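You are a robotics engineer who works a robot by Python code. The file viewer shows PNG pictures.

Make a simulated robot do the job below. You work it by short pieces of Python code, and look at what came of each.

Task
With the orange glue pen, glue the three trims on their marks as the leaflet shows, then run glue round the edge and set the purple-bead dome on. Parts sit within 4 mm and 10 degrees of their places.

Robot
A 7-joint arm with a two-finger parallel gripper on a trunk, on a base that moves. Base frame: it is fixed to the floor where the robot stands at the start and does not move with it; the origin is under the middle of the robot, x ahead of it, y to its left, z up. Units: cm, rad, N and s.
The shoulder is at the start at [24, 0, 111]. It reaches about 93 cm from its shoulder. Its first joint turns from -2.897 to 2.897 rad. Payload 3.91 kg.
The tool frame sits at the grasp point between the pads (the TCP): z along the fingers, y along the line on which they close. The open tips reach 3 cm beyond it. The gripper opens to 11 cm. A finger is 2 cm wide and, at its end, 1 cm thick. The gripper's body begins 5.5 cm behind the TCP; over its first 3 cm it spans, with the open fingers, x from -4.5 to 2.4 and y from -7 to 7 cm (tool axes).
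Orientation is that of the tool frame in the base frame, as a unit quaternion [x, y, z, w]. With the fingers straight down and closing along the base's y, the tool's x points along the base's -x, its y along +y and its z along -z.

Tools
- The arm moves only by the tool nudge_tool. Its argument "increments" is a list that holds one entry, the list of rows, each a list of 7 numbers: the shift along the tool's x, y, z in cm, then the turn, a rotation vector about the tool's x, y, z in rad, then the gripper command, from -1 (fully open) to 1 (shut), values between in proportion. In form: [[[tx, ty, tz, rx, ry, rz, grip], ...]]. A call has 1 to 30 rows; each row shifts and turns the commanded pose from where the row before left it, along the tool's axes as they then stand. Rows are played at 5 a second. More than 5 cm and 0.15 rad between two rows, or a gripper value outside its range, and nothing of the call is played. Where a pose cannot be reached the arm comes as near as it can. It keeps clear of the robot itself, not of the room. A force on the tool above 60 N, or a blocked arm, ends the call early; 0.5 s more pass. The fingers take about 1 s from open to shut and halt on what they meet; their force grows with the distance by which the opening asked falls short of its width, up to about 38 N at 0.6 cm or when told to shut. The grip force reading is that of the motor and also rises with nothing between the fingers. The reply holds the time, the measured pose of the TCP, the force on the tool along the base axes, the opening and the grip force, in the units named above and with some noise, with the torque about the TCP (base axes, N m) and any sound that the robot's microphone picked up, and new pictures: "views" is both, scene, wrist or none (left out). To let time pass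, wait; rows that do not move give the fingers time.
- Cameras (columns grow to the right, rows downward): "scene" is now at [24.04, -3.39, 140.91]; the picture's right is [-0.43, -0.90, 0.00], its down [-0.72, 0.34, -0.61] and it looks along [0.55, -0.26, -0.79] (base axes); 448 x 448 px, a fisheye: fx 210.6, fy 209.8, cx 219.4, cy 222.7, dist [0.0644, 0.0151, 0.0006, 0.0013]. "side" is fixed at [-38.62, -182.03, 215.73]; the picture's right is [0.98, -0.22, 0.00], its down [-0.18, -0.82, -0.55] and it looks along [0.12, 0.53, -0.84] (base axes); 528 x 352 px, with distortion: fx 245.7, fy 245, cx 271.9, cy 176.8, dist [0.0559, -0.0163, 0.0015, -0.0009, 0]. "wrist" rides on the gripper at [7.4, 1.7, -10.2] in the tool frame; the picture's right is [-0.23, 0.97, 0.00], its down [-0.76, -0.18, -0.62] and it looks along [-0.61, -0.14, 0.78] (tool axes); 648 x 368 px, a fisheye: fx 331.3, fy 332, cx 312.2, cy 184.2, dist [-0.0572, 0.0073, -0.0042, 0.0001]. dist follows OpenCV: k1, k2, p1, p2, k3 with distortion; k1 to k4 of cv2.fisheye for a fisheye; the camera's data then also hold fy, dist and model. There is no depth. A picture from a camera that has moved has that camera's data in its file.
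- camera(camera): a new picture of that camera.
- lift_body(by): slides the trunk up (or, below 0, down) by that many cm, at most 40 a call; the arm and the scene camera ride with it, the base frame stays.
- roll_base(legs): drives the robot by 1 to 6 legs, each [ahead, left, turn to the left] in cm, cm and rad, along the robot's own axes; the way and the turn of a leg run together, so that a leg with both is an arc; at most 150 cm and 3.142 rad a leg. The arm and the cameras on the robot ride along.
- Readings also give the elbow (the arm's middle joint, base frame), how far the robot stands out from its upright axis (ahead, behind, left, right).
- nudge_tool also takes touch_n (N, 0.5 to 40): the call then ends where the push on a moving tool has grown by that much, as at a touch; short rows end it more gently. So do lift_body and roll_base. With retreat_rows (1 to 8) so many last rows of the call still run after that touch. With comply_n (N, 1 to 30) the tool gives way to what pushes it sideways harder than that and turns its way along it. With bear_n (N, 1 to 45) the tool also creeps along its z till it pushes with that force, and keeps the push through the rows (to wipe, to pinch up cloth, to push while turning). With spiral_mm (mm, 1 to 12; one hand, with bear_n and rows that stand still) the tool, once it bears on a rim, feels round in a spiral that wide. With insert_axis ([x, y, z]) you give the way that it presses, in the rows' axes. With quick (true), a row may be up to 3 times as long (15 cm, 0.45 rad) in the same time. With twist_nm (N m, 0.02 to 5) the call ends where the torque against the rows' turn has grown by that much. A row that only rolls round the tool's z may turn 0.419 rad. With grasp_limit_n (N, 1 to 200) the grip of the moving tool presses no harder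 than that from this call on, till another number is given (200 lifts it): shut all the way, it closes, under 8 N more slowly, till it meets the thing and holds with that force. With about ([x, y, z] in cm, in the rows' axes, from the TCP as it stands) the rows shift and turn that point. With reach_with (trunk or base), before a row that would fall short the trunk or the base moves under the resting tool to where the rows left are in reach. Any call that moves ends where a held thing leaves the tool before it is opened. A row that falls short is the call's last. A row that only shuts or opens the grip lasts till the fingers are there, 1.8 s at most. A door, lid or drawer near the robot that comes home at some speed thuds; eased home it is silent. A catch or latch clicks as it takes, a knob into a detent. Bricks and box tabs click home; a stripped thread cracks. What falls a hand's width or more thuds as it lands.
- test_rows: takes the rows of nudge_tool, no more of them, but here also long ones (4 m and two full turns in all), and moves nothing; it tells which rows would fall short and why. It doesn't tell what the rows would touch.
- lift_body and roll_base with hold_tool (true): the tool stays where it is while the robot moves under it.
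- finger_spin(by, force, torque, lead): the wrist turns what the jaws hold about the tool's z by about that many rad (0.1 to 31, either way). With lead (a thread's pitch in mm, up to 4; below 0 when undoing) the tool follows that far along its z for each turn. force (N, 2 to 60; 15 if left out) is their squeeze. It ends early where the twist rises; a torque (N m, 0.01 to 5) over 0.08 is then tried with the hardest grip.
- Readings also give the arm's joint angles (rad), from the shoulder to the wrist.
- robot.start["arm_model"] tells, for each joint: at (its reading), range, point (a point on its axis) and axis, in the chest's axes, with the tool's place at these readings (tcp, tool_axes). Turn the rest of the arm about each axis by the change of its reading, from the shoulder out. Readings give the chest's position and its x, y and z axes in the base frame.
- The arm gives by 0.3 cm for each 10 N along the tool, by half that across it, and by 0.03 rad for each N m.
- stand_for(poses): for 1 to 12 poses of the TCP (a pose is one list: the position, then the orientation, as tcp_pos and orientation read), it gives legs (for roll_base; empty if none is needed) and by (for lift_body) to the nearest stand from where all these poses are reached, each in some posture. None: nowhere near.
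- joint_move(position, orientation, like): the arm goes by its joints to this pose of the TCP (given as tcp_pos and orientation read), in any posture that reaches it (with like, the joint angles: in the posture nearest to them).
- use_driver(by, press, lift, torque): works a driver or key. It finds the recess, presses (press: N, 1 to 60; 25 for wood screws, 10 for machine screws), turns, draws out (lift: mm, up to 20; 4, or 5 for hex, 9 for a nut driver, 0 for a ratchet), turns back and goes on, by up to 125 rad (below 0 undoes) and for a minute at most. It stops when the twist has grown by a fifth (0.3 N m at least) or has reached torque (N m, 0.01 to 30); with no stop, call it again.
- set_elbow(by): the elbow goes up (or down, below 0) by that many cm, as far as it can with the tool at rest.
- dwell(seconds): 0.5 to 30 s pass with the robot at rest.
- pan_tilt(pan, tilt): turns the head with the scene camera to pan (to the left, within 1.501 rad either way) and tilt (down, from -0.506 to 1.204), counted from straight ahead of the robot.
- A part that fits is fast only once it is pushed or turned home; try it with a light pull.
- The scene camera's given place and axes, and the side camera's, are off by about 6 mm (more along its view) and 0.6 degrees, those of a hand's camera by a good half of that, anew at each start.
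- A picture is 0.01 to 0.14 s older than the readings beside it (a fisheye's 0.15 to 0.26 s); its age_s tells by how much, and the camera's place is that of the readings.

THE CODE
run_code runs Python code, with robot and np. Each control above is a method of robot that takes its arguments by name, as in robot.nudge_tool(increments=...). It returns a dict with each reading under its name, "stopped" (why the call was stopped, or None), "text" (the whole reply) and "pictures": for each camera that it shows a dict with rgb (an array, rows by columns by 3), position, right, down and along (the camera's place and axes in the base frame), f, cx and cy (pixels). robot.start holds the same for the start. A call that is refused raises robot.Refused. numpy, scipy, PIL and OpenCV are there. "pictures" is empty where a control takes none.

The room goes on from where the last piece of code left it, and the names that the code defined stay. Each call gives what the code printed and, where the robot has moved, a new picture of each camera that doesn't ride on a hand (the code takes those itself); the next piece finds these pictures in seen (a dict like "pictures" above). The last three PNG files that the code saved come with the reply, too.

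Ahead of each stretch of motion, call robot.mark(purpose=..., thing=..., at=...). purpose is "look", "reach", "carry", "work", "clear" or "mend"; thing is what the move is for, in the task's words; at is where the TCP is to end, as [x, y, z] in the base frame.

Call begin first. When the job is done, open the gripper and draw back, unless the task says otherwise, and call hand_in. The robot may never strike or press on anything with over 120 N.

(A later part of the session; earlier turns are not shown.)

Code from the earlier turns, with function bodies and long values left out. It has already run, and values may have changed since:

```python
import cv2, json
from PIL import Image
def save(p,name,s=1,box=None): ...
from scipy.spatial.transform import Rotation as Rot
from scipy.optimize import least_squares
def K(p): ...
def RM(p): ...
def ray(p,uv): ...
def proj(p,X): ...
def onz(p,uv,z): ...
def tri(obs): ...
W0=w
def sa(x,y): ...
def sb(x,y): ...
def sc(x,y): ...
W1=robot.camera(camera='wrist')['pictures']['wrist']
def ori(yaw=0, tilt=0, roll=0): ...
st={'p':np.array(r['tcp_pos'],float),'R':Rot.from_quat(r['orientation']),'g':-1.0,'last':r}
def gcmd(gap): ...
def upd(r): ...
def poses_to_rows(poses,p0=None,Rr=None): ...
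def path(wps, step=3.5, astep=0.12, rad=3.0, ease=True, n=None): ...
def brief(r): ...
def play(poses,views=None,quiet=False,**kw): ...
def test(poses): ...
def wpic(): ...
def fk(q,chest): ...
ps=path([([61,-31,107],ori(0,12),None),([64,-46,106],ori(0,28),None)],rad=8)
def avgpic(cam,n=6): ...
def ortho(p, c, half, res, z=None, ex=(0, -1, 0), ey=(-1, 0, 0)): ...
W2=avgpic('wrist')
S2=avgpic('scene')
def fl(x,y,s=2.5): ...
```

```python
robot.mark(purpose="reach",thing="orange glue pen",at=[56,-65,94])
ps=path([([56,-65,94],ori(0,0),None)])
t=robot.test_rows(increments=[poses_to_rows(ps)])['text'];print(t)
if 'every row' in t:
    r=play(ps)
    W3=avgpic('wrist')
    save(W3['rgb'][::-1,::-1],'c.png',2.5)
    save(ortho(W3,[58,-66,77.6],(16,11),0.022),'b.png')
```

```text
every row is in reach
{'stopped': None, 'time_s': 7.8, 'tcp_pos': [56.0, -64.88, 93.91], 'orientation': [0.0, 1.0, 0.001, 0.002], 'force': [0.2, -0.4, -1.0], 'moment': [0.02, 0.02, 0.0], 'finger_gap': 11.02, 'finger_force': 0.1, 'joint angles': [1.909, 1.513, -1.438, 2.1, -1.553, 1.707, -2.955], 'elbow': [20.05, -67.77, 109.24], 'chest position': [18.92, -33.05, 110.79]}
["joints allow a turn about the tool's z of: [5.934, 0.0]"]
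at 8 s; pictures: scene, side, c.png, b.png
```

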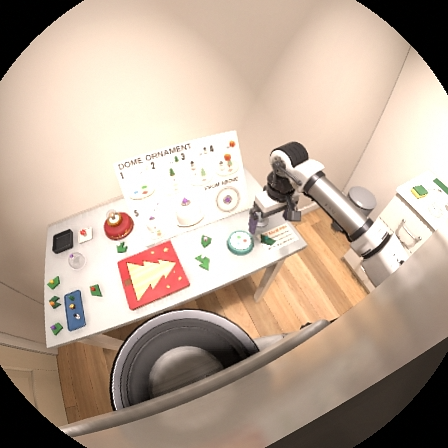

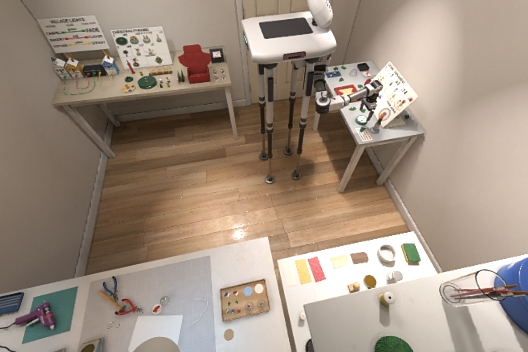

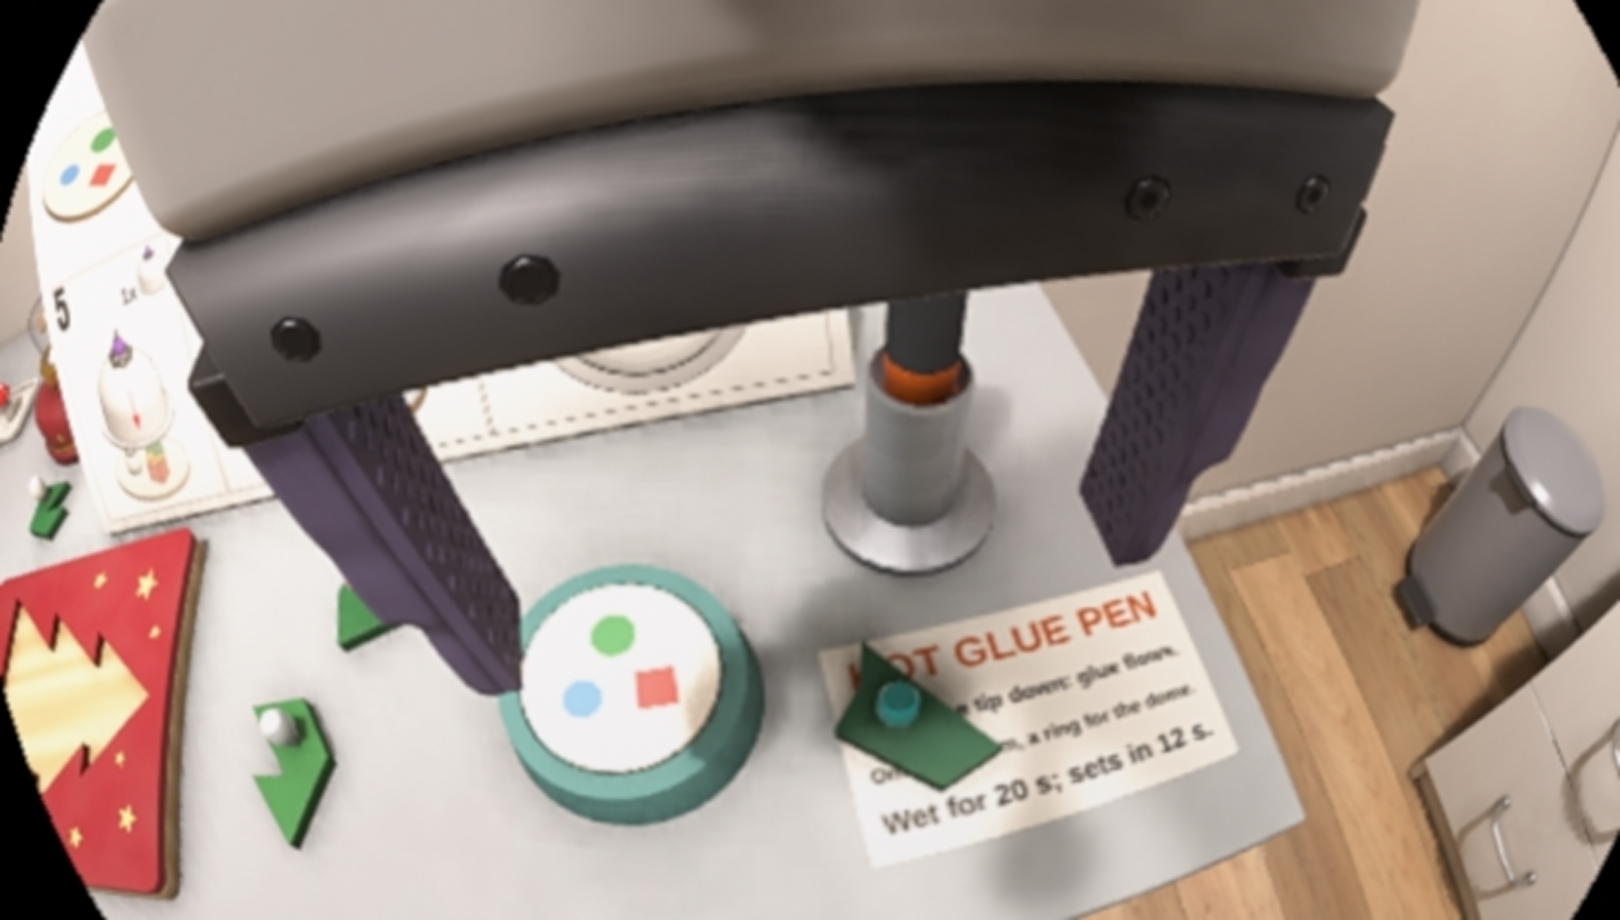

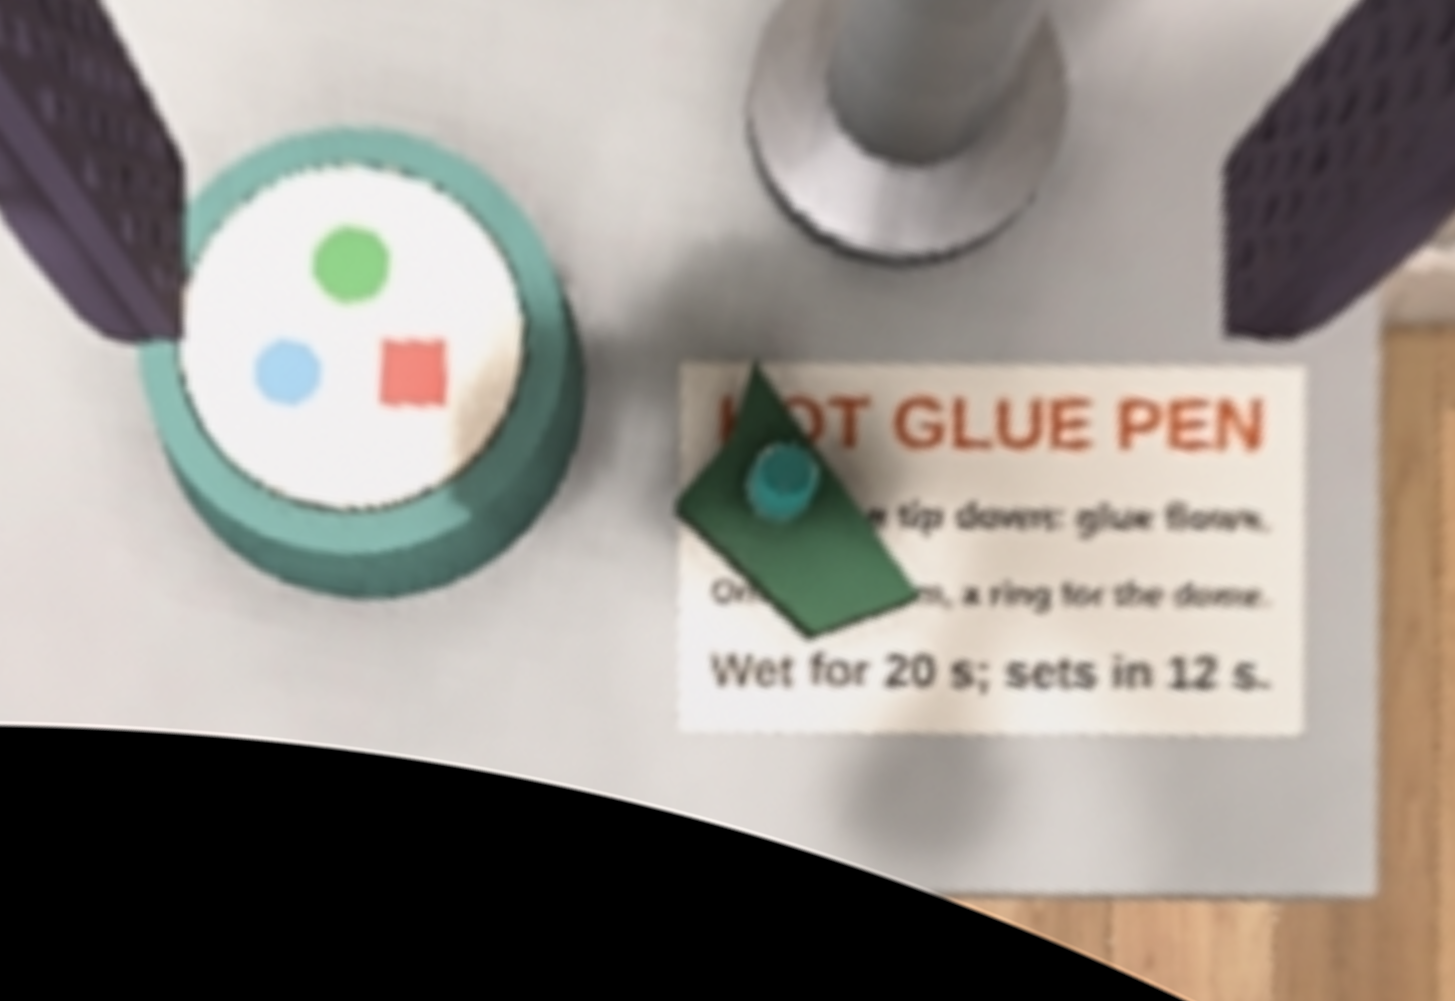

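```python
W3['tcp']=st['p'].copy();W3['R']=st['R']
S3=avgpic('scene')
def grid(p,box,s,name,step=10,pts=None,gain=1.0):
    a=p['rgb'][box[1]:box[3],box[0]:box[2]]
    if gain!=1: a=(255*(a/255.)**(1/gain)).astype(np.uint8)
    a=cv2.resize(np.ascontiguousarray(a),None,fx=s,fy=s,interpolation=cv2.INTER_CUBIC)
    f=lambda u,v:(int(round((u-box[0]+.5)*s-.5)),int(round((v-box[1]+.5)*s-.5)))
    if step:
      for u in range((box[0]//step+1)*step,box[2],step):
        x=f(u,0)[0];cv2.line(a,(x,0),(x,8),(255,255,0),1);cv2.putText(a,str(u),(x-12,20),0,.38,(255,0,255),1)
      for v in range((box[1]//step+1)*step,box[3],step):
        y=f(0,v)[1];cv2.line(a,(0,y),(8,y),(255,255,0),1);cv2.putText(a,str(v),(10,y+4),0,.38,(255,0,255),1)
    if pts is not None:
        for u,v in pts: cv2.circle(a,f(u,v),2,(0,255,255),-1)
    if name: Image.fromarray(a).save(name)
    return a
def t2w(p,X): return p['R'].apply(X)+p['tcp']
fp=[[x,y,z] for x in(-1,1) for y in(-5.51,5.51) for z in (3,0,-3,-5.5)]
uv=proj(W3,t2w(W3,fp));print(np.c_[fp,uv].round(1))
grid(W3,(110,120,320,280),6,'a.png',pts=uv,gain=1.6)
grid(W3,(335,30,570,230),5,'b.png',pts=uv,gain=1.6)
grid(S3,(110,125,310,265),7,'c.png')
```

```text
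[[ -1.   -5.5   3.  208.1 173.7]
 [ -1.   -5.5   0.  193.  213.6]
 [ -1.   -5.5  -3.  175.3 265.5]
 [ -1.   -5.5  -5.5 159.6 319.1]
 [ -1.    5.5   3.  423.1 131.8]
 [ -1.    5.5   0.  442.6 168.7]
 [ -1.    5.5  -3.  467.2 220.4]
 [ -1.    5.5  -5.5 491.  278.4]
 [  1.   -5.5   3.  192.8 142.1]
 [  1.   -5.5   0.  173.2 179.7]
 [  1.   -5.5  -3.  149.2 231.1]
 [  1.   -5.5  -5.5 126.7 287.1]
 [  1.    5.5   3.  420.5  94.3]
 [  1.    5.5   0.  442.5 126.4]
 [  1.    5.5  -3.  472.5 175. ]
 [  1.    5.5  -5.5 504.6 234.9]]
at 8 s; pictures: a.png, b.png, c.png
```

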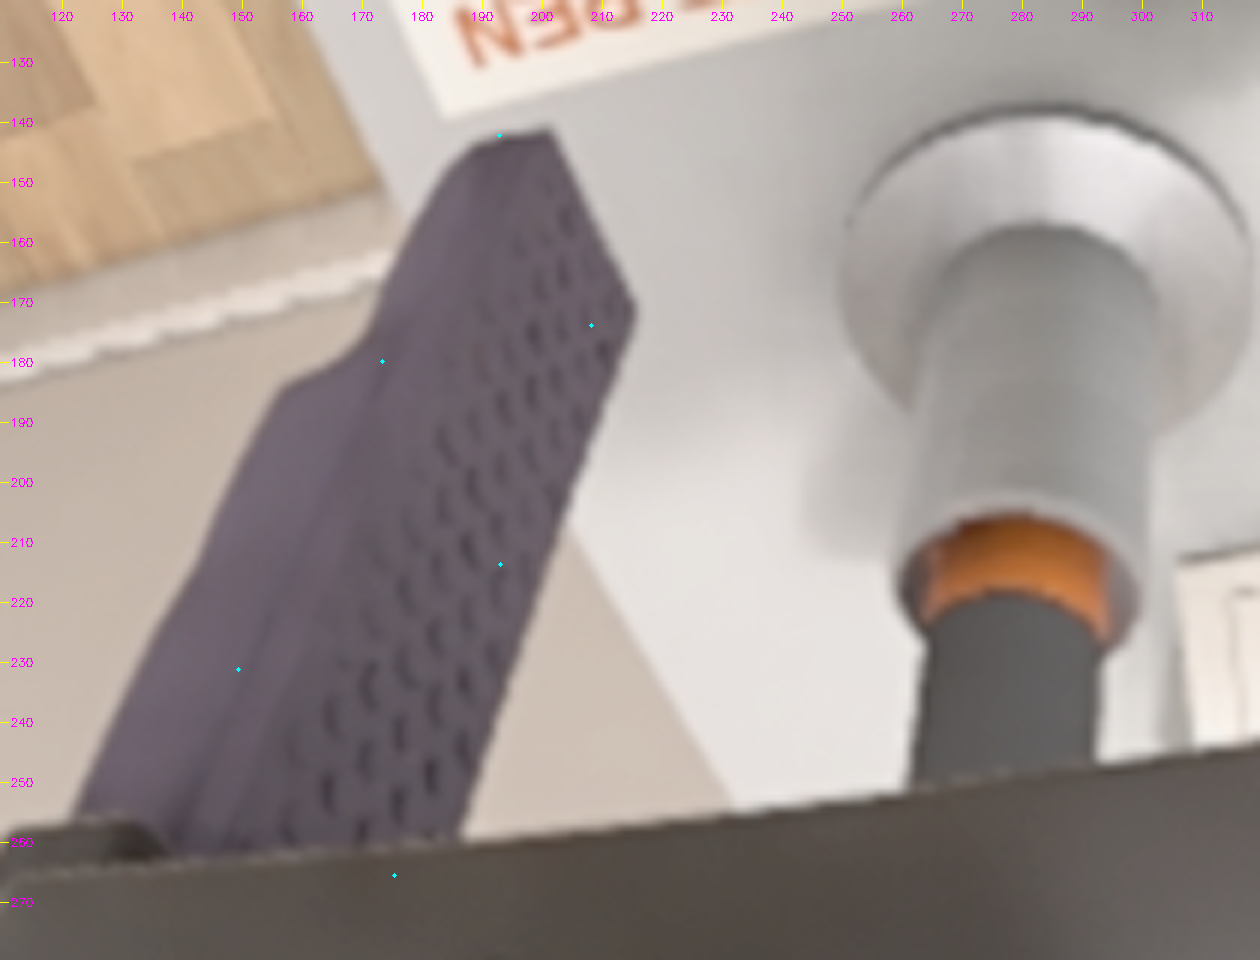

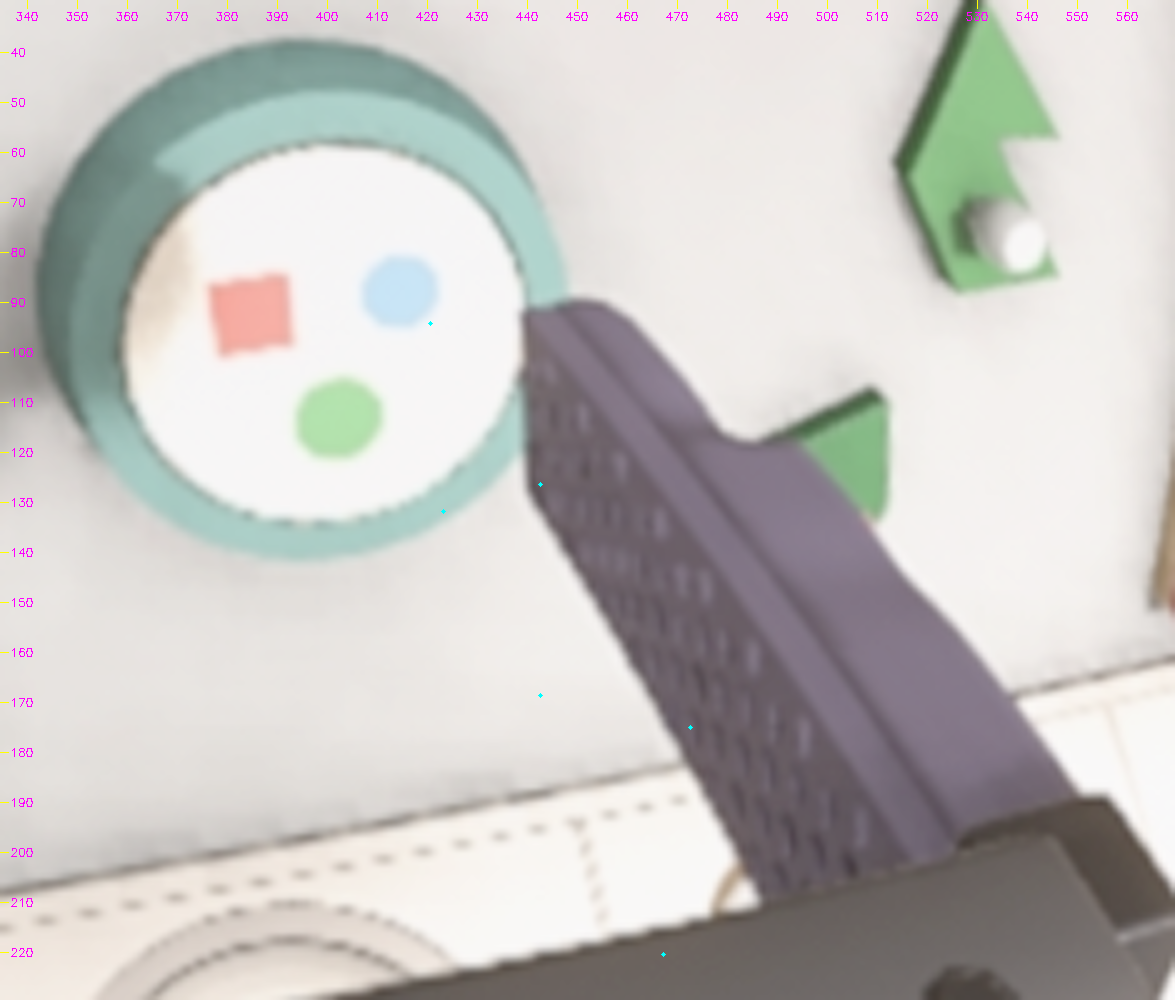

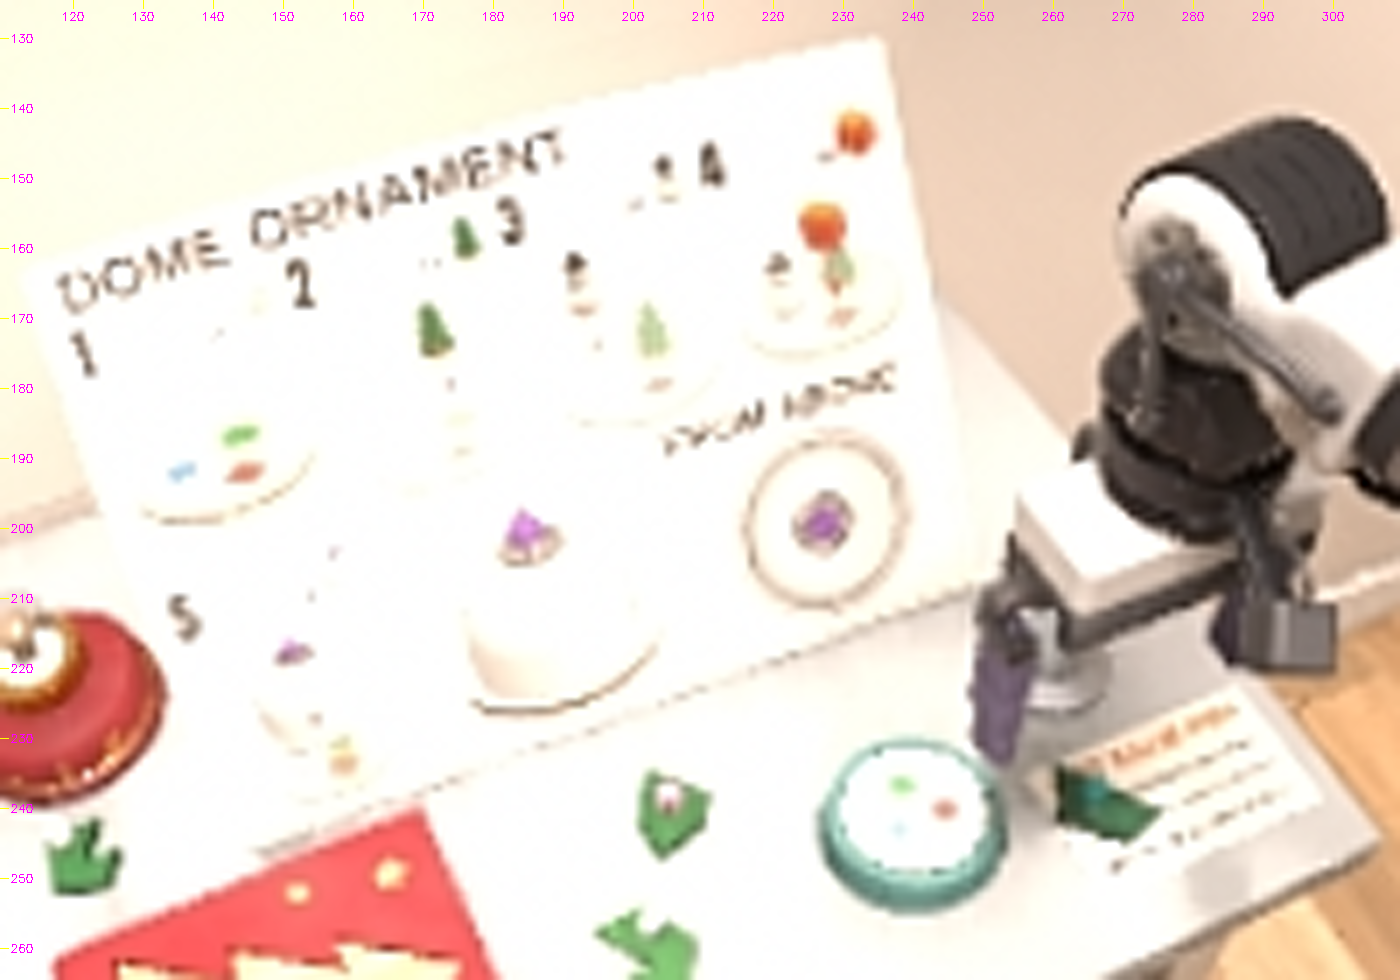

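```python
Rc3=Rot.from_matrix(RM(W3).T)
print((W3['R'].inv()*Rc3).as_matrix().T.round(4), W3['R'].inv().apply(W3['position']-W3['tcp']))
grid(W1,(10,110,200,200),7,'a.png')
grid(W3,(140,10,340,150),7,'b.png')
grid(W3,(500,0,648,210),5,'c.png')
```

```text
[[-0.2271  0.9739 -0.0014]
 [-0.7604 -0.1782 -0.6246]
 [-0.6085 -0.1408  0.781 ]] [  7.43890829   2.00054586 -10.28585727]
at 8 s; pictures: a.png, b.png, c.png
```

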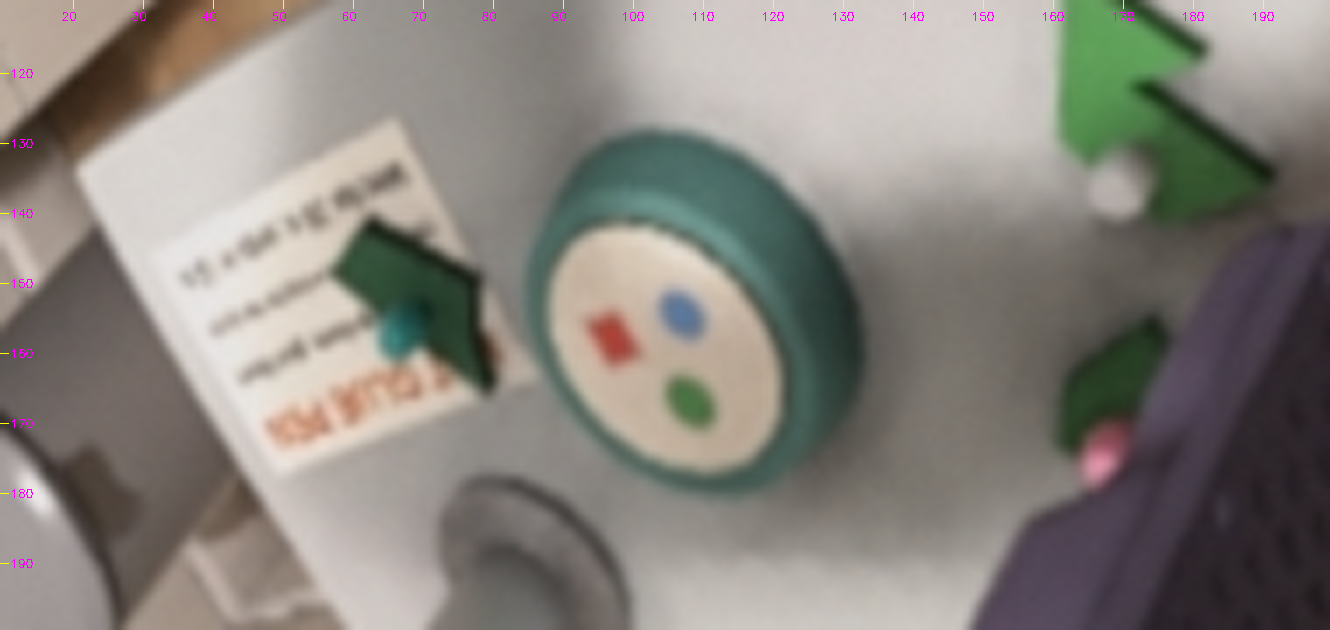

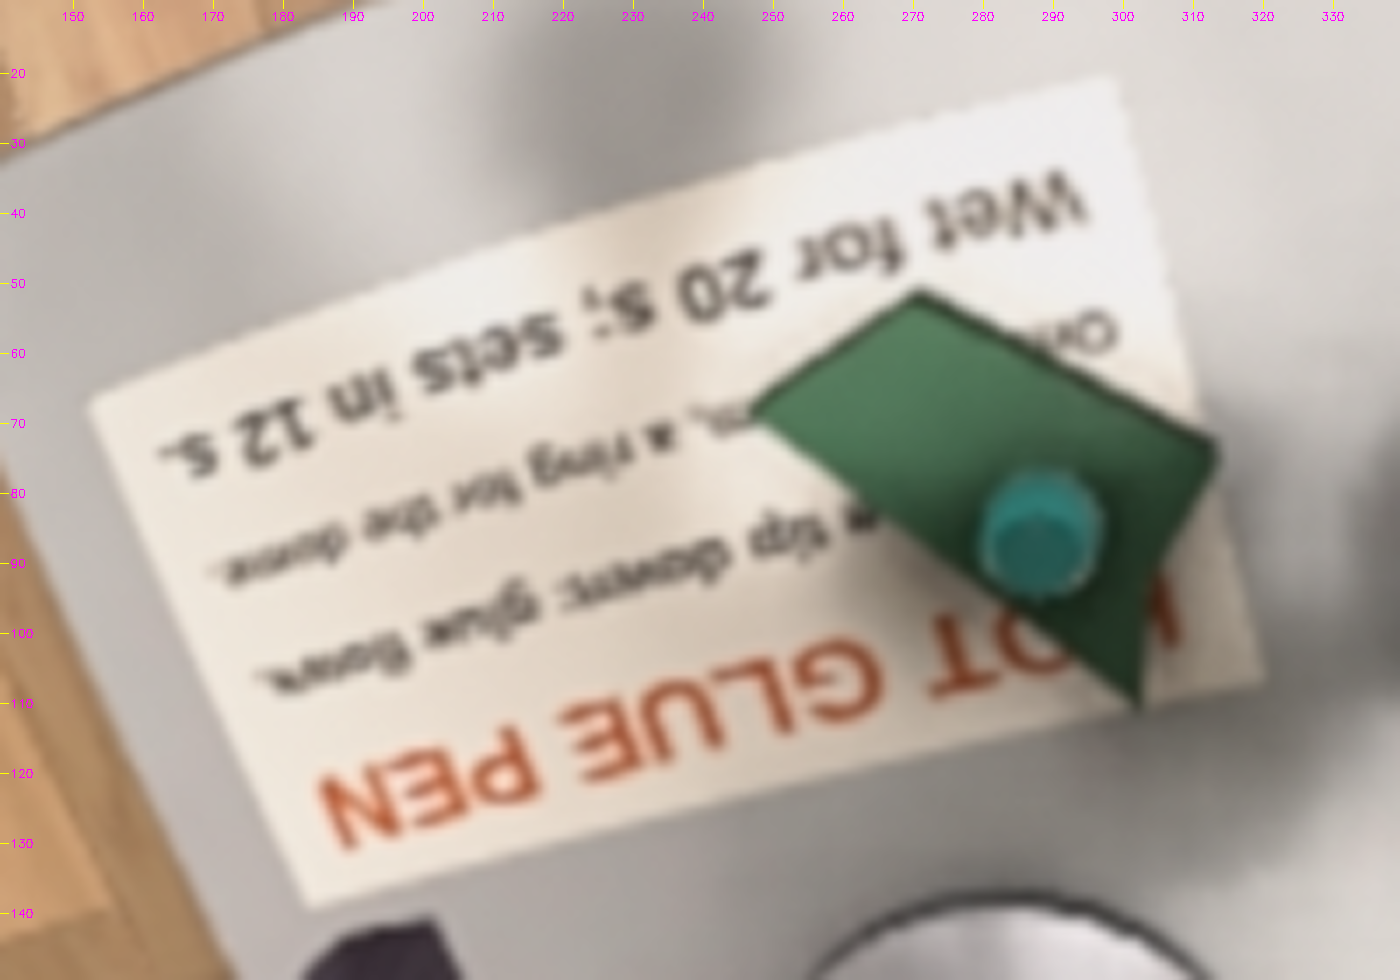

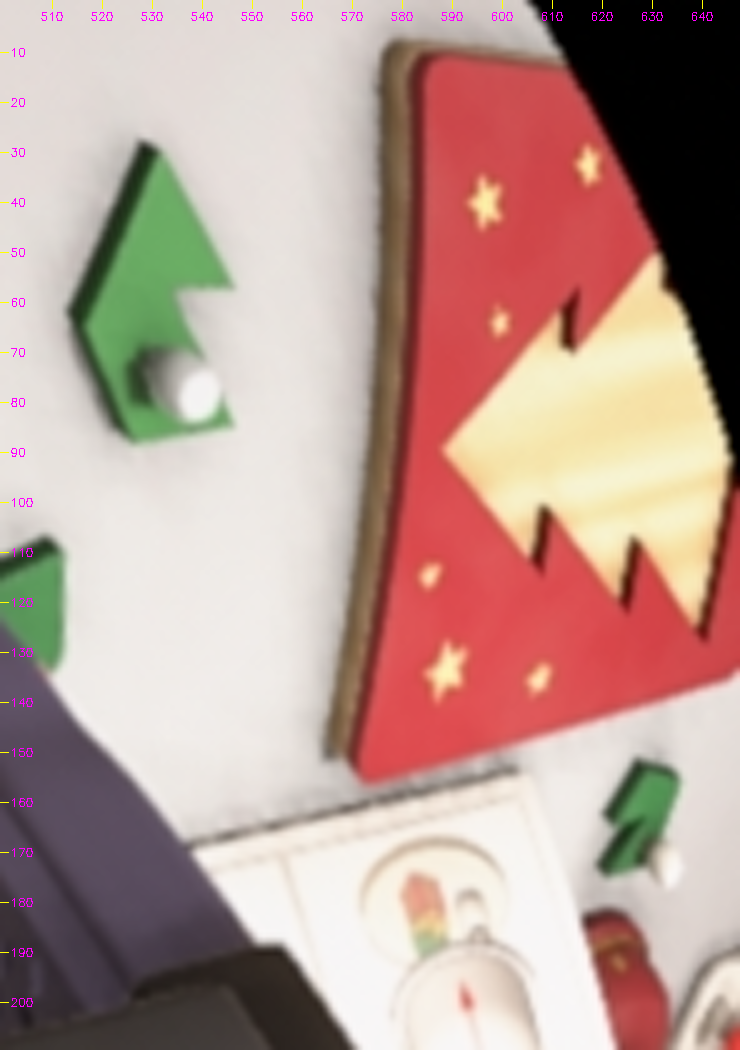

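```python
for i in range(4):
    rr=robot.camera(camera='wrist');p=rr['pictures']['wrist'];print(p['position'],p['along'],p['right'],[k for k in rr.keys()])
def gp(box,s,x,y): return (box[0]+(x+.5)/s-.5,box[1]+(y+.5)/s-.5)
a1=lambda x,y:gp((10,110),7,x,y); b3=lambda x,y:gp((140,10),7,x,y); c3=lambda x,y:gp((500,0),5,x,y); m3=lambda x,y:gp((335,30),5,x,y); f3=lambda x,y:gp((110,120),6,x,y)
def cent(p,uv,rad=8,thr=.5):
    u,v=int(round(uv[0])),int(round(uv[1]));a=p['rgb'][v-rad:v+rad+1,u-rad:u+rad+1].astype(float)
    bg=np.median(np.concatenate([a[0],a[-1],a[:,0],a[:,-1]]),0);c=a[rad-1:rad+2,rad-1:rad+2].mean((0,1))
    w=np.clip(((a-bg)@(c-bg))/np.sum((c-bg)**2),0,1);w[w<.2]=0
    from scipy import ndimage
    l,n=ndimage.label(w>0);w=w*(l==l[rad,rad])
    Y,X=np.mgrid[-rad:rad+1,-rad:rad+1];return (u+(w*X).sum()/w.sum(),v+(w*Y).sum()/w.sum())
obs={
'green':[(1,cent(W1,a1(690,402),6)),(3,cent(W3,m3(339,418),12))],
'blue':[(1,cent(W1,a1(683,315),6)),(3,cent(W3,m3(400,290),11))],
'red':[(1,cent(W1,a1(613,339),6)),(3,cent(W3,m3(251,315),12))],
'c1':[(1,a1(396,117)),(3,b3(1113,72))],
'c2':[(1,a1(285,474)),(3,b3(311,910)),(2,fl(1514,861))],
'c3':[(1,a1(537,378)),(3,b3(1270,682))],
'tc':[(1,a1(74,172)),(3,fl(1304,821))],
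's1':[(1,cent(W1,sc(442,185),7)),(3,cent(W3,c3(485,203),7)),(0,cent(W0,sc(152,348),5))],
's2':[(1,cent(W1,sc(499,150),6)),(3,cent(W3,c3(589,165),6)),(0,cent(W0,sc(171,328),4))],
's3':[(1,cent(W1,sc(514,330),8)),(3,cent(W3,c3(446,671),8)),(0,cent(W0,sc(221,440),5))],
's4':[(1,cent(W1,sc(578,328),6)),(3,cent(W3,c3(539,679),5)),(0,cent(W0,sc(258,441),4))],
's5':[(1,cent(W1,sc(468,218),4)),(3,cent(W3,c3(500,323),4))],
's6':[(1,cent(W1,sc(481,303),4)),(3,cent(W3,c3(430,575),4))],
'l_blue':[(2,None)],
'purple':[(0,sc(638,199)),(1,sc(1096,73))],
'yellow':[(0,sc(685,401)),(1,sc(1077,276))],
'orange':[(0,sc(666,311)),(1,sc(1090,181))],
'lbead5':[(1,sc(555,494)),(2,fl(526,802)),(3,fl(120,350))],
'larrow5':[(1,sc(552,440)),(2,fl(548,884)),(3,fl(137,421))],
'lBR':[(2,fl(1283,797)),(3,fl(856,386)),(1,sc(207,434))],
'lgreen1':[(3,fl(103,139)),(2,fl(503,561))],
}
obs.pop('l_blue');obs.pop('lgreen1')
Ws=[W0,W1,W2,W3]
MR=np.array([[-0.23,0.97,0],[-0.76,-0.18,-0.62],[-0.61,-0.14,0.78]])
# nominal mount from the first picture
Rt0=Rot.from_quat(robot.start['orientation'])
Mn=np.mean([(Rot.from_quat(qq).inv()*Rot.from_matrix(RM(W).T)).as_rotvec() for qq,W in [([-0.001,1,0,0],W0),([-0.001,1,0,0],W1),([0,.97,-.001,.241],W2),([0,1,.001,.002],W3)]],0)
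Mn=Rot.from_rotvec(Mn);print(Mn.as_matrix().T.round(4))
Cn=np.array([7.4,1.7,-10.2])
def toolpose(p):
    R=Rot.from_matrix(RM(p).T)*Mn.inv();return p['position']-R.apply(Cn),R
for W in Ws: print(toolpose(W)[0].round(2),toolpose(W)[1].as_quat().round(4))
def corr(p,x,dp=np.zeros(6)):
    t,R=toolpose(p);t=t+dp[:3];R=Rot.from_rotvec(dp[3:])*R
    q=dict(p);M=(R*Rot.from_rotvec(x[3:6])*Mn).as_matrix().T
    q['position']=t+R.apply(Cn+x[:3]);q['right'],q['down'],q['along']=M;q['tcp']=t;q['R']=R
    return q
tips=[([1,-5.51],f3(551,127)),([-1,-5.51],f3(638,307)),([1,5.51],m3(521,310)),([-1,5.51],m3(528,490))]
edges=[([-1,-5.51],f3(463,835)),([-1,5.51],m3(762,903))]
names=list(obs);X0=np.array([tri([(Ws[i],uv) for i,uv in obs[n]])[0] for n in names])
def res(v):
    x=v[:6];hw,tz=v[6:8];ez=v[8:10];dps=v[10:34].reshape(4,6);X=v[34:].reshape(-1,3)
    C=[corr(W,x,d) for W,d in zip(Ws,dps)];o=[]
    for n,Xi in zip(names,X):
        for i,uv in obs[n]: o+=list((proj(C[i],Xi)-uv)/(0.3 if n in('green','blue','red') or n[0]=='s' else .6))
    for (a,y),uv in tips: o+=list((proj(C[3],t2w(C[3],[a*hw,y,tz]))-uv)/.6)
    for ((a,y),uv),z in zip(edges,ez): o+=list((proj(C[3],t2w(C[3],[a*hw,y,z]))-uv)/.6)
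    o+=list(x[:3]/.35)+list(x[3:]/.006)+[(hw-1)/.1,(tz-3)/.2]
    o+=list((dps/[.05,.05,.05,.001,.001,.001]).ravel())
    return np.array(o)
s=least_squares(res,np.r_[np.zeros(6),1,3,-3,-3,np.zeros(24),X0.ravel()],x_scale='jac',loss='soft_l1')
cov=np.linalg.inv(s.jac.T@s.jac);sd=np.sqrt(np.diag(cov))
print(s.x[:10].round(4),sd[:10].round(4),s.cost);print(s.x[10:34].reshape(4,6).round(3))
for n,X,e in zip(names,s.x[34:].reshape(-1,3),sd[34:].reshape(-1,3)): print(n,X.round(2),e.round(2))
print(s.fun.round(1))
CX=s.x[:6].copy()
```

```text
[ 48.52 -62.9  104.17] [ 0.6116 -0.1392 -0.7788] [0.2271 0.9739 0.0043] ['stopped', 'text', 'taken', 'pictures']
[ 48.52 -62.9  104.17] [ 0.6116 -0.1392 -0.7788] [0.2271 0.9739 0.0043] ['stopped', 'text', 'taken', 'pictures']
[ 48.52 -62.9  104.17] [ 0.6116 -0.1392 -0.7788] [0.2271 0.9739 0.0043] ['stopped', 'text', 'taken', 'pictures']
[ 48.52 -62.9  104.17] [ 0.6116 -0.1392 -0.7788] [0.2271 0.9739 0.0043] ['stopped', 'text', 'taken', 'pictures']
[[-2.279e-01  9.737e-01 -2.000e-04]
 [-7.608e-01 -1.781e-01 -6.241e-01]
 [-6.077e-01 -1.421e-01  7.813e-01]]
[ 46.81  11.18 107.01] [-3.e-04  1.e+00  4.e-04 -7.e-04]
[ 51.73 -21.73 107.09] [-3.e-04  1.e+00 -6.e-04  5.e-04]
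[ 63.82 -46.05 105.96] [-9.000e-04  9.705e-01 -1.600e-03  2.410e-01]
[ 55.97 -64.56  94.  ] [-4.0e-04  1.0e+00  1.5e-03  2.4e-03]
[-2.2800e-01 -3.7040e-01 -1.3000e-03  1.0000e-04 -1.7000e-03  4.8000e-03
  9.2960e-01  2.6204e+00 -2.9031e+00 -2.9852e+00] [0.0487 0.0378 0.2112 0.0023 0.0042 0.0016 0.0157 0.2084 0.2062 0.2118] 23.6299154200487
[[ 0.015 -0.006  0.015 -0.    -0.     0.   ]
 [-0.059  0.029 -0.041  0.     0.001  0.   ]
 [-0.017 -0.008 -0.041  0.     0.    -0.   ]
 [ 0.068 -0.012  0.29   0.    -0.001 -0.   ]]
green [ 62.31 -58.61  80.16] [0.13 0.07 0.24]
blue [ 60.14 -57.33  80.19] [0.13 0.07 0.23]
red [ 60.12 -59.86  80.15] [0.13 0.06 0.24]
c1 [ 53.21 -65.3   78.05] [0.14 0.08 0.3 ]
c2 [ 61.14 -79.    78.15] [0.28 0.36 0.56]
c3 [ 61.23 -65.32  78.25] [0.17 0.09 0.3 ]
tc [ 49.5  -80.39  78.12] [0.15 0.3  0.47]
s1 [ 56.76 -35.08  79.72] [0.12 0.09 0.21]
s2 [ 55.58 -30.82  79.75] [0.12 0.09 0.21]
s3 [ 68.55 -34.11  79.71] [0.12 0.1  0.22]
s4 [ 69.44 -29.7   79.7 ] [0.13 0.1  0.22]
s5 [ 59.52 -34.22  79.73] [0.12 0.09 0.21]
s6 [ 65.84 -35.61  79.72] [0.13 0.09 0.22]
purple [55.74  9.51 80.44] [0.16 0.1  0.29]
yellow [72.41  9.33 80.31] [0.22 0.12 0.31]
orange [64.19  9.5  80.3 ] [0.19 0.11 0.3 ]
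lbead5 [ 78.15 -33.48  86.72] [0.15 0.11 0.24]
larrow5 [ 76.14 -33.37  83.28] [0.15 0.11 0.24]
lBR [ 73.21 -69.78  78.32] [0.29 0.13 0.37]
[ 0.   0.1 -0.  -0.1 -0.1 -0.3  0.   0.1  0.1  0.3 -0.  -0.1 -0.  -0.1
  0.   0.  -1.9  1.2 -0.3 -0.   1.5 -0.7  0.1  0.5 -0.  -0.2 -0.8 -0.7
  0.2  0.3  0.3  0.1 -0.1  0.1 -0.5 -0.2 -0.2 -0.2  0.  -0.1  0.4  0.4
 -0.4 -0.3  0.1 -0.2  0.6  0.8  0.4  0.1 -0.1  0.3 -0.6 -0.6  0.2  0.9
  0.  -0.7 -0.1 -2.   0.   1.1  0.1  0.2 -0.  -0.2  0.   0.2 -0.1 -0.2
 -0.  -0.1  0.   0.1  0.3 -0.5 -0.4 -0.5  0.4  2.6  0.  -0.2 -0.1  0.3
  0.1 -0.1 -1.1 -0.2  0.2  0.7  1.5 -0.8  0.2  0.   0.5  1.3 -0.9 -0.1
 -0.4 -0.1 -0.2 -0.1  0.6 -0.3 -0.7 -1.1 -0.   0.  -0.3  0.8 -0.7 -1.9
  0.3 -0.1  0.3 -0.3 -0.2  0.1 -1.2  0.6 -0.8  0.1  1.2  0.1 -0.3 -0.2
 -0.8  0.2  0.2 -0.3  1.4 -0.2  5.8  0.4 -0.8 -0.3]
at 8 s; pictures: none, as the robot has not moved
```

```python
dps=s.x[10:34].reshape(4,6)
C=[corr(W,CX,d) for W,d in zip(Ws,dps)]
a2=lambda x,y:(647-(500+(x+.5)/6-.5),367-(215+(y+.5)/6-.5)); b1=lambda x,y:gp((10,110),7,x,y)
print('stick top',tri([(C[2],a2(538,78)),(C[1],b1(247,1060))]))
print('stick base',tri([(C[2],a2(507,187)),(C[1],b1(272,1003))]))
print('stand top',tri([(C[2],a2(360,574)),(C[1],b1(418,752)),(C[3],f3(1018,583))]))
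print('stand foot',tri([(C[2],a2(246,790)),(C[1],b1(536,577)),(C[3],f3(1047,276))]))
def side_ortho(p,c,half,res):
    d=np.array(c)-p['position'];d[2]=0;d/=np.linalg.norm(d);ex=np.array([d[1],-d[0],0])
    return ortho(p,c,half,res,ex=ex,ey=(0,0,-1)),ex
def rule(a,c,half,res,step=1):
    a=a.copy();hx,hy=half
    for k in np.arange(np.ceil(c[2]-hy),c[2]+hy,step):
        y=int((c[2]+hy-k)/res);cv2.line(a,(0,y),(12,y),(255,255,0),1);cv2.putText(a,'%g'%k,(14,y+4),0,.4,(0,0,255),1)
    x=int(hx/res);a[::6,x]=(0,255,255)
    return a
c=[67.3,-70.9,87];ims=[rule(side_ortho(C[i],c,(4,11),.022)[0],c,(4,11),.022) for i in (1,2,3)]
save(np.hstack(ims),'a.png')
save(np.hstack([ortho(C[i],[60,1.5,78.4],(5,8),.018) for i in (0,1)]),'b.png')
save(np.hstack([ortho(C[i],[77.5,-1,78.1],(7,8),.025) for i in (0,2)]),'c.png')
```

```text
stick top (array([ 67.44, -71.43,  95.28]), [[-0.8, -1.4], [0.4, 1.0]])
stick base (array([ 66.65, -70.03,  94.16]), [[-0.7, -1.0], [0.3, 0.7]])
stand top (array([ 66.71, -70.22,  85.28]), [[-0.6, -0.7], [0.3, 0.1], [0.0, 1.0]])
stand foot (array([ 66.9 , -70.35,  78.09]), [[-0.3, -1.8], [0.2, 0.2], [-0.3, 2.1]])
at 8 s; pictures: a.png, b.png, c.png
```

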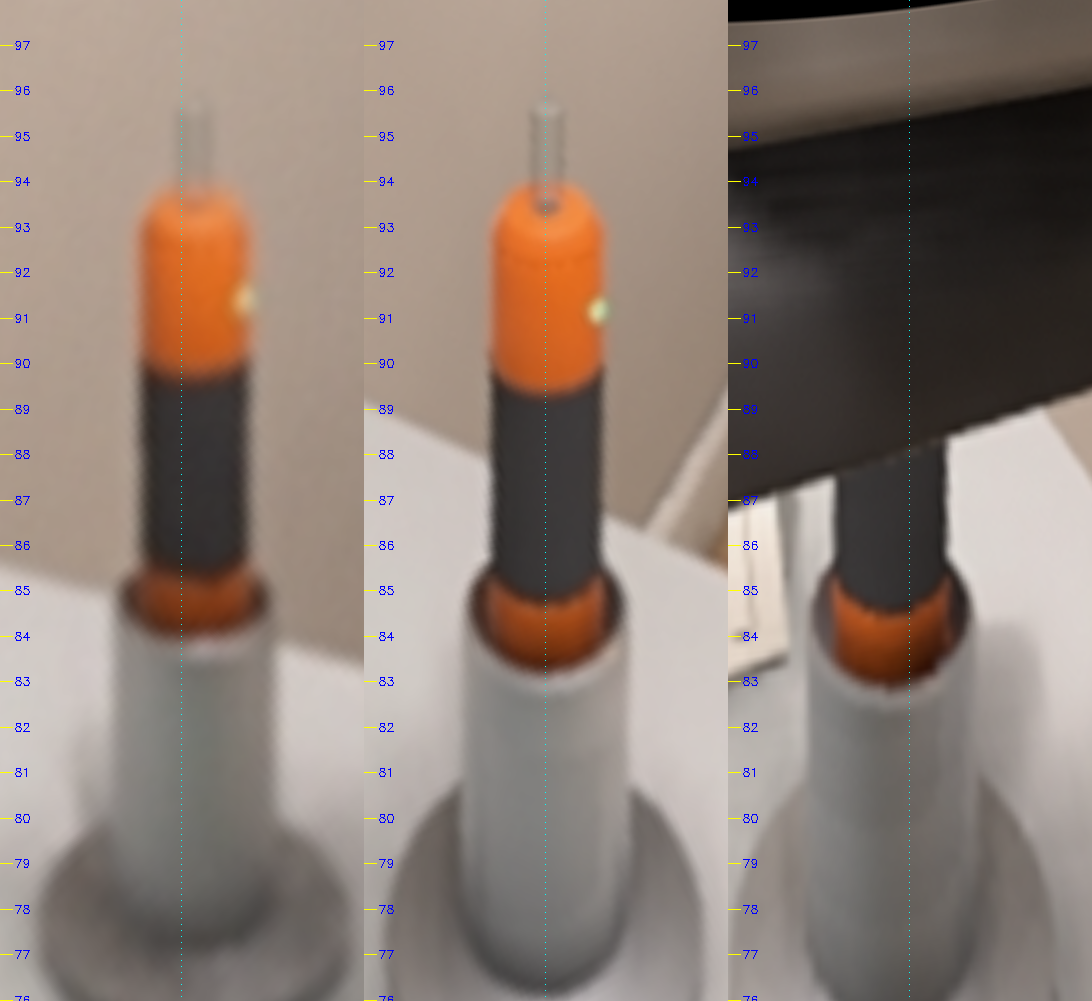

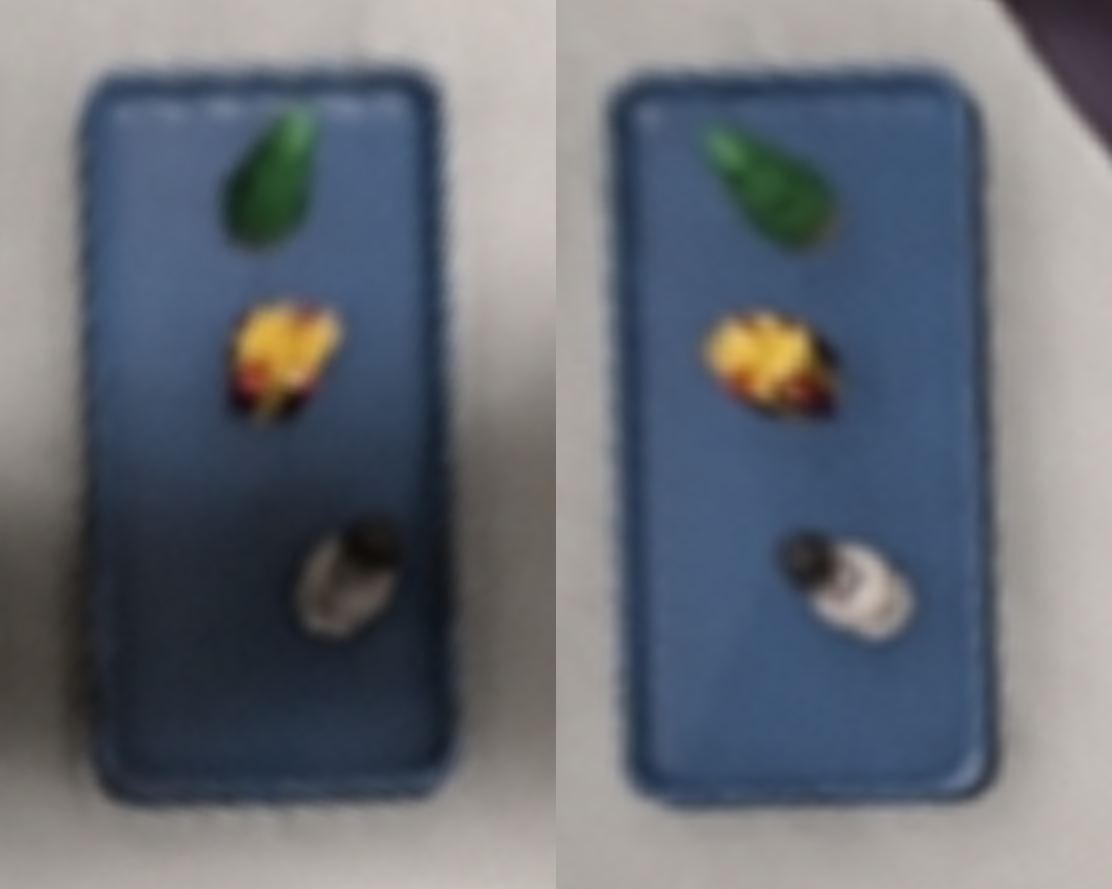

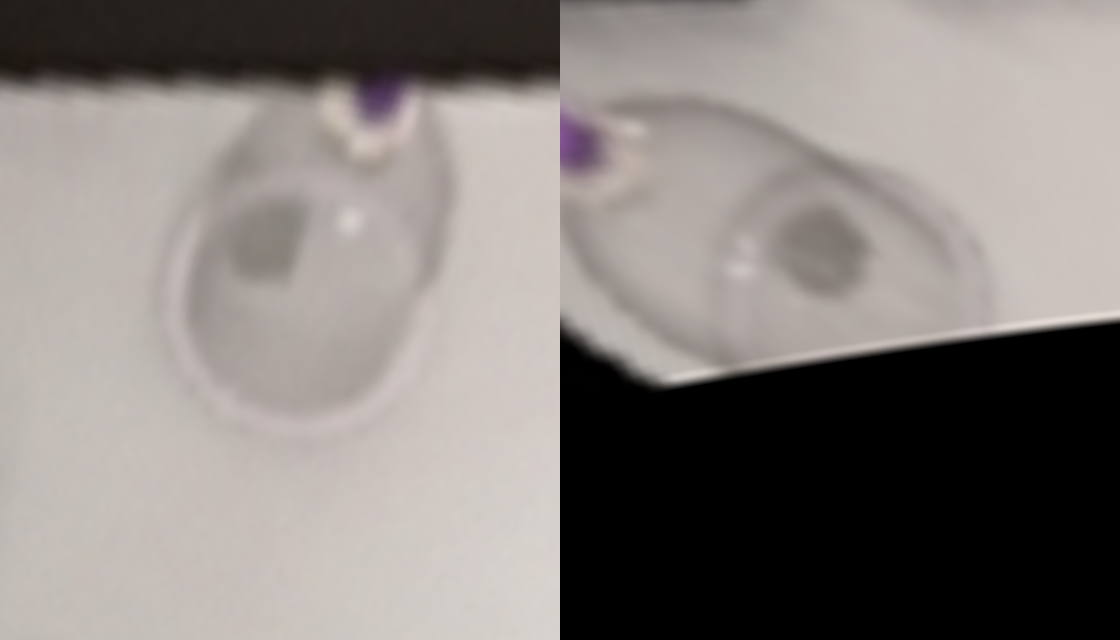

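```python
PEN=np.array([66.82,-70.28,91.0]);RP=ori(-25,0)
robot.mark(purpose="reach",thing="orange glue pen",at=PEN.tolist())
ps=path([([64.6,-69.25,92.6],RP,gcmd(5.5)),(PEN,RP,gcmd(5.0))],step=2.6,rad=2)
t=robot.test_rows(increments=[poses_to_rows(ps)])['text'];print(t)
def wc(n=1):
    p=avgpic('wrist',n) if n>1 else wpic()
    return corr(p,CX)
if 'every row' in t:
    r=play(ps)
    W4=wc(4);print(W4['tcp'],W4['R'].as_quat())
    ax=proj(W4,[t2w(W4,[0,0,z]) for z in np.arange(-3,13,1.)])
    grid(W4,(200,10,440,270),4,'c.png',pts=ax,gain=1.4)
```

```text
every row is in reach
{'stopped': None, 'time_s': 10.6, 'tcp_pos': [66.95, -70.34, 91.09], 'orientation': [0.217, 0.976, 0.001, 0.001], 'force': [-0.2, -0.7, 0.0], 'moment': [0.0, 0.0, -0.02], 'finger_gap': 4.95, 'finger_force': 0.0, 'joint angles': [1.614, 1.51, -1.504, 1.679, -1.621, 1.642, -2.642], 'elbow': [31.01, -69.1, 108.55], 'chest position': [18.92, -33.06, 110.79]}
["joints allow a turn about the tool's z of: [5.585, -0.349]"]
[ 66.91828305 -70.18534815  90.9868592 ] [2.16496039e-01 9.76281598e-01 1.81902318e-03 6.30791969e-04]
at 11 s; pictures: scene, side, c.png
```

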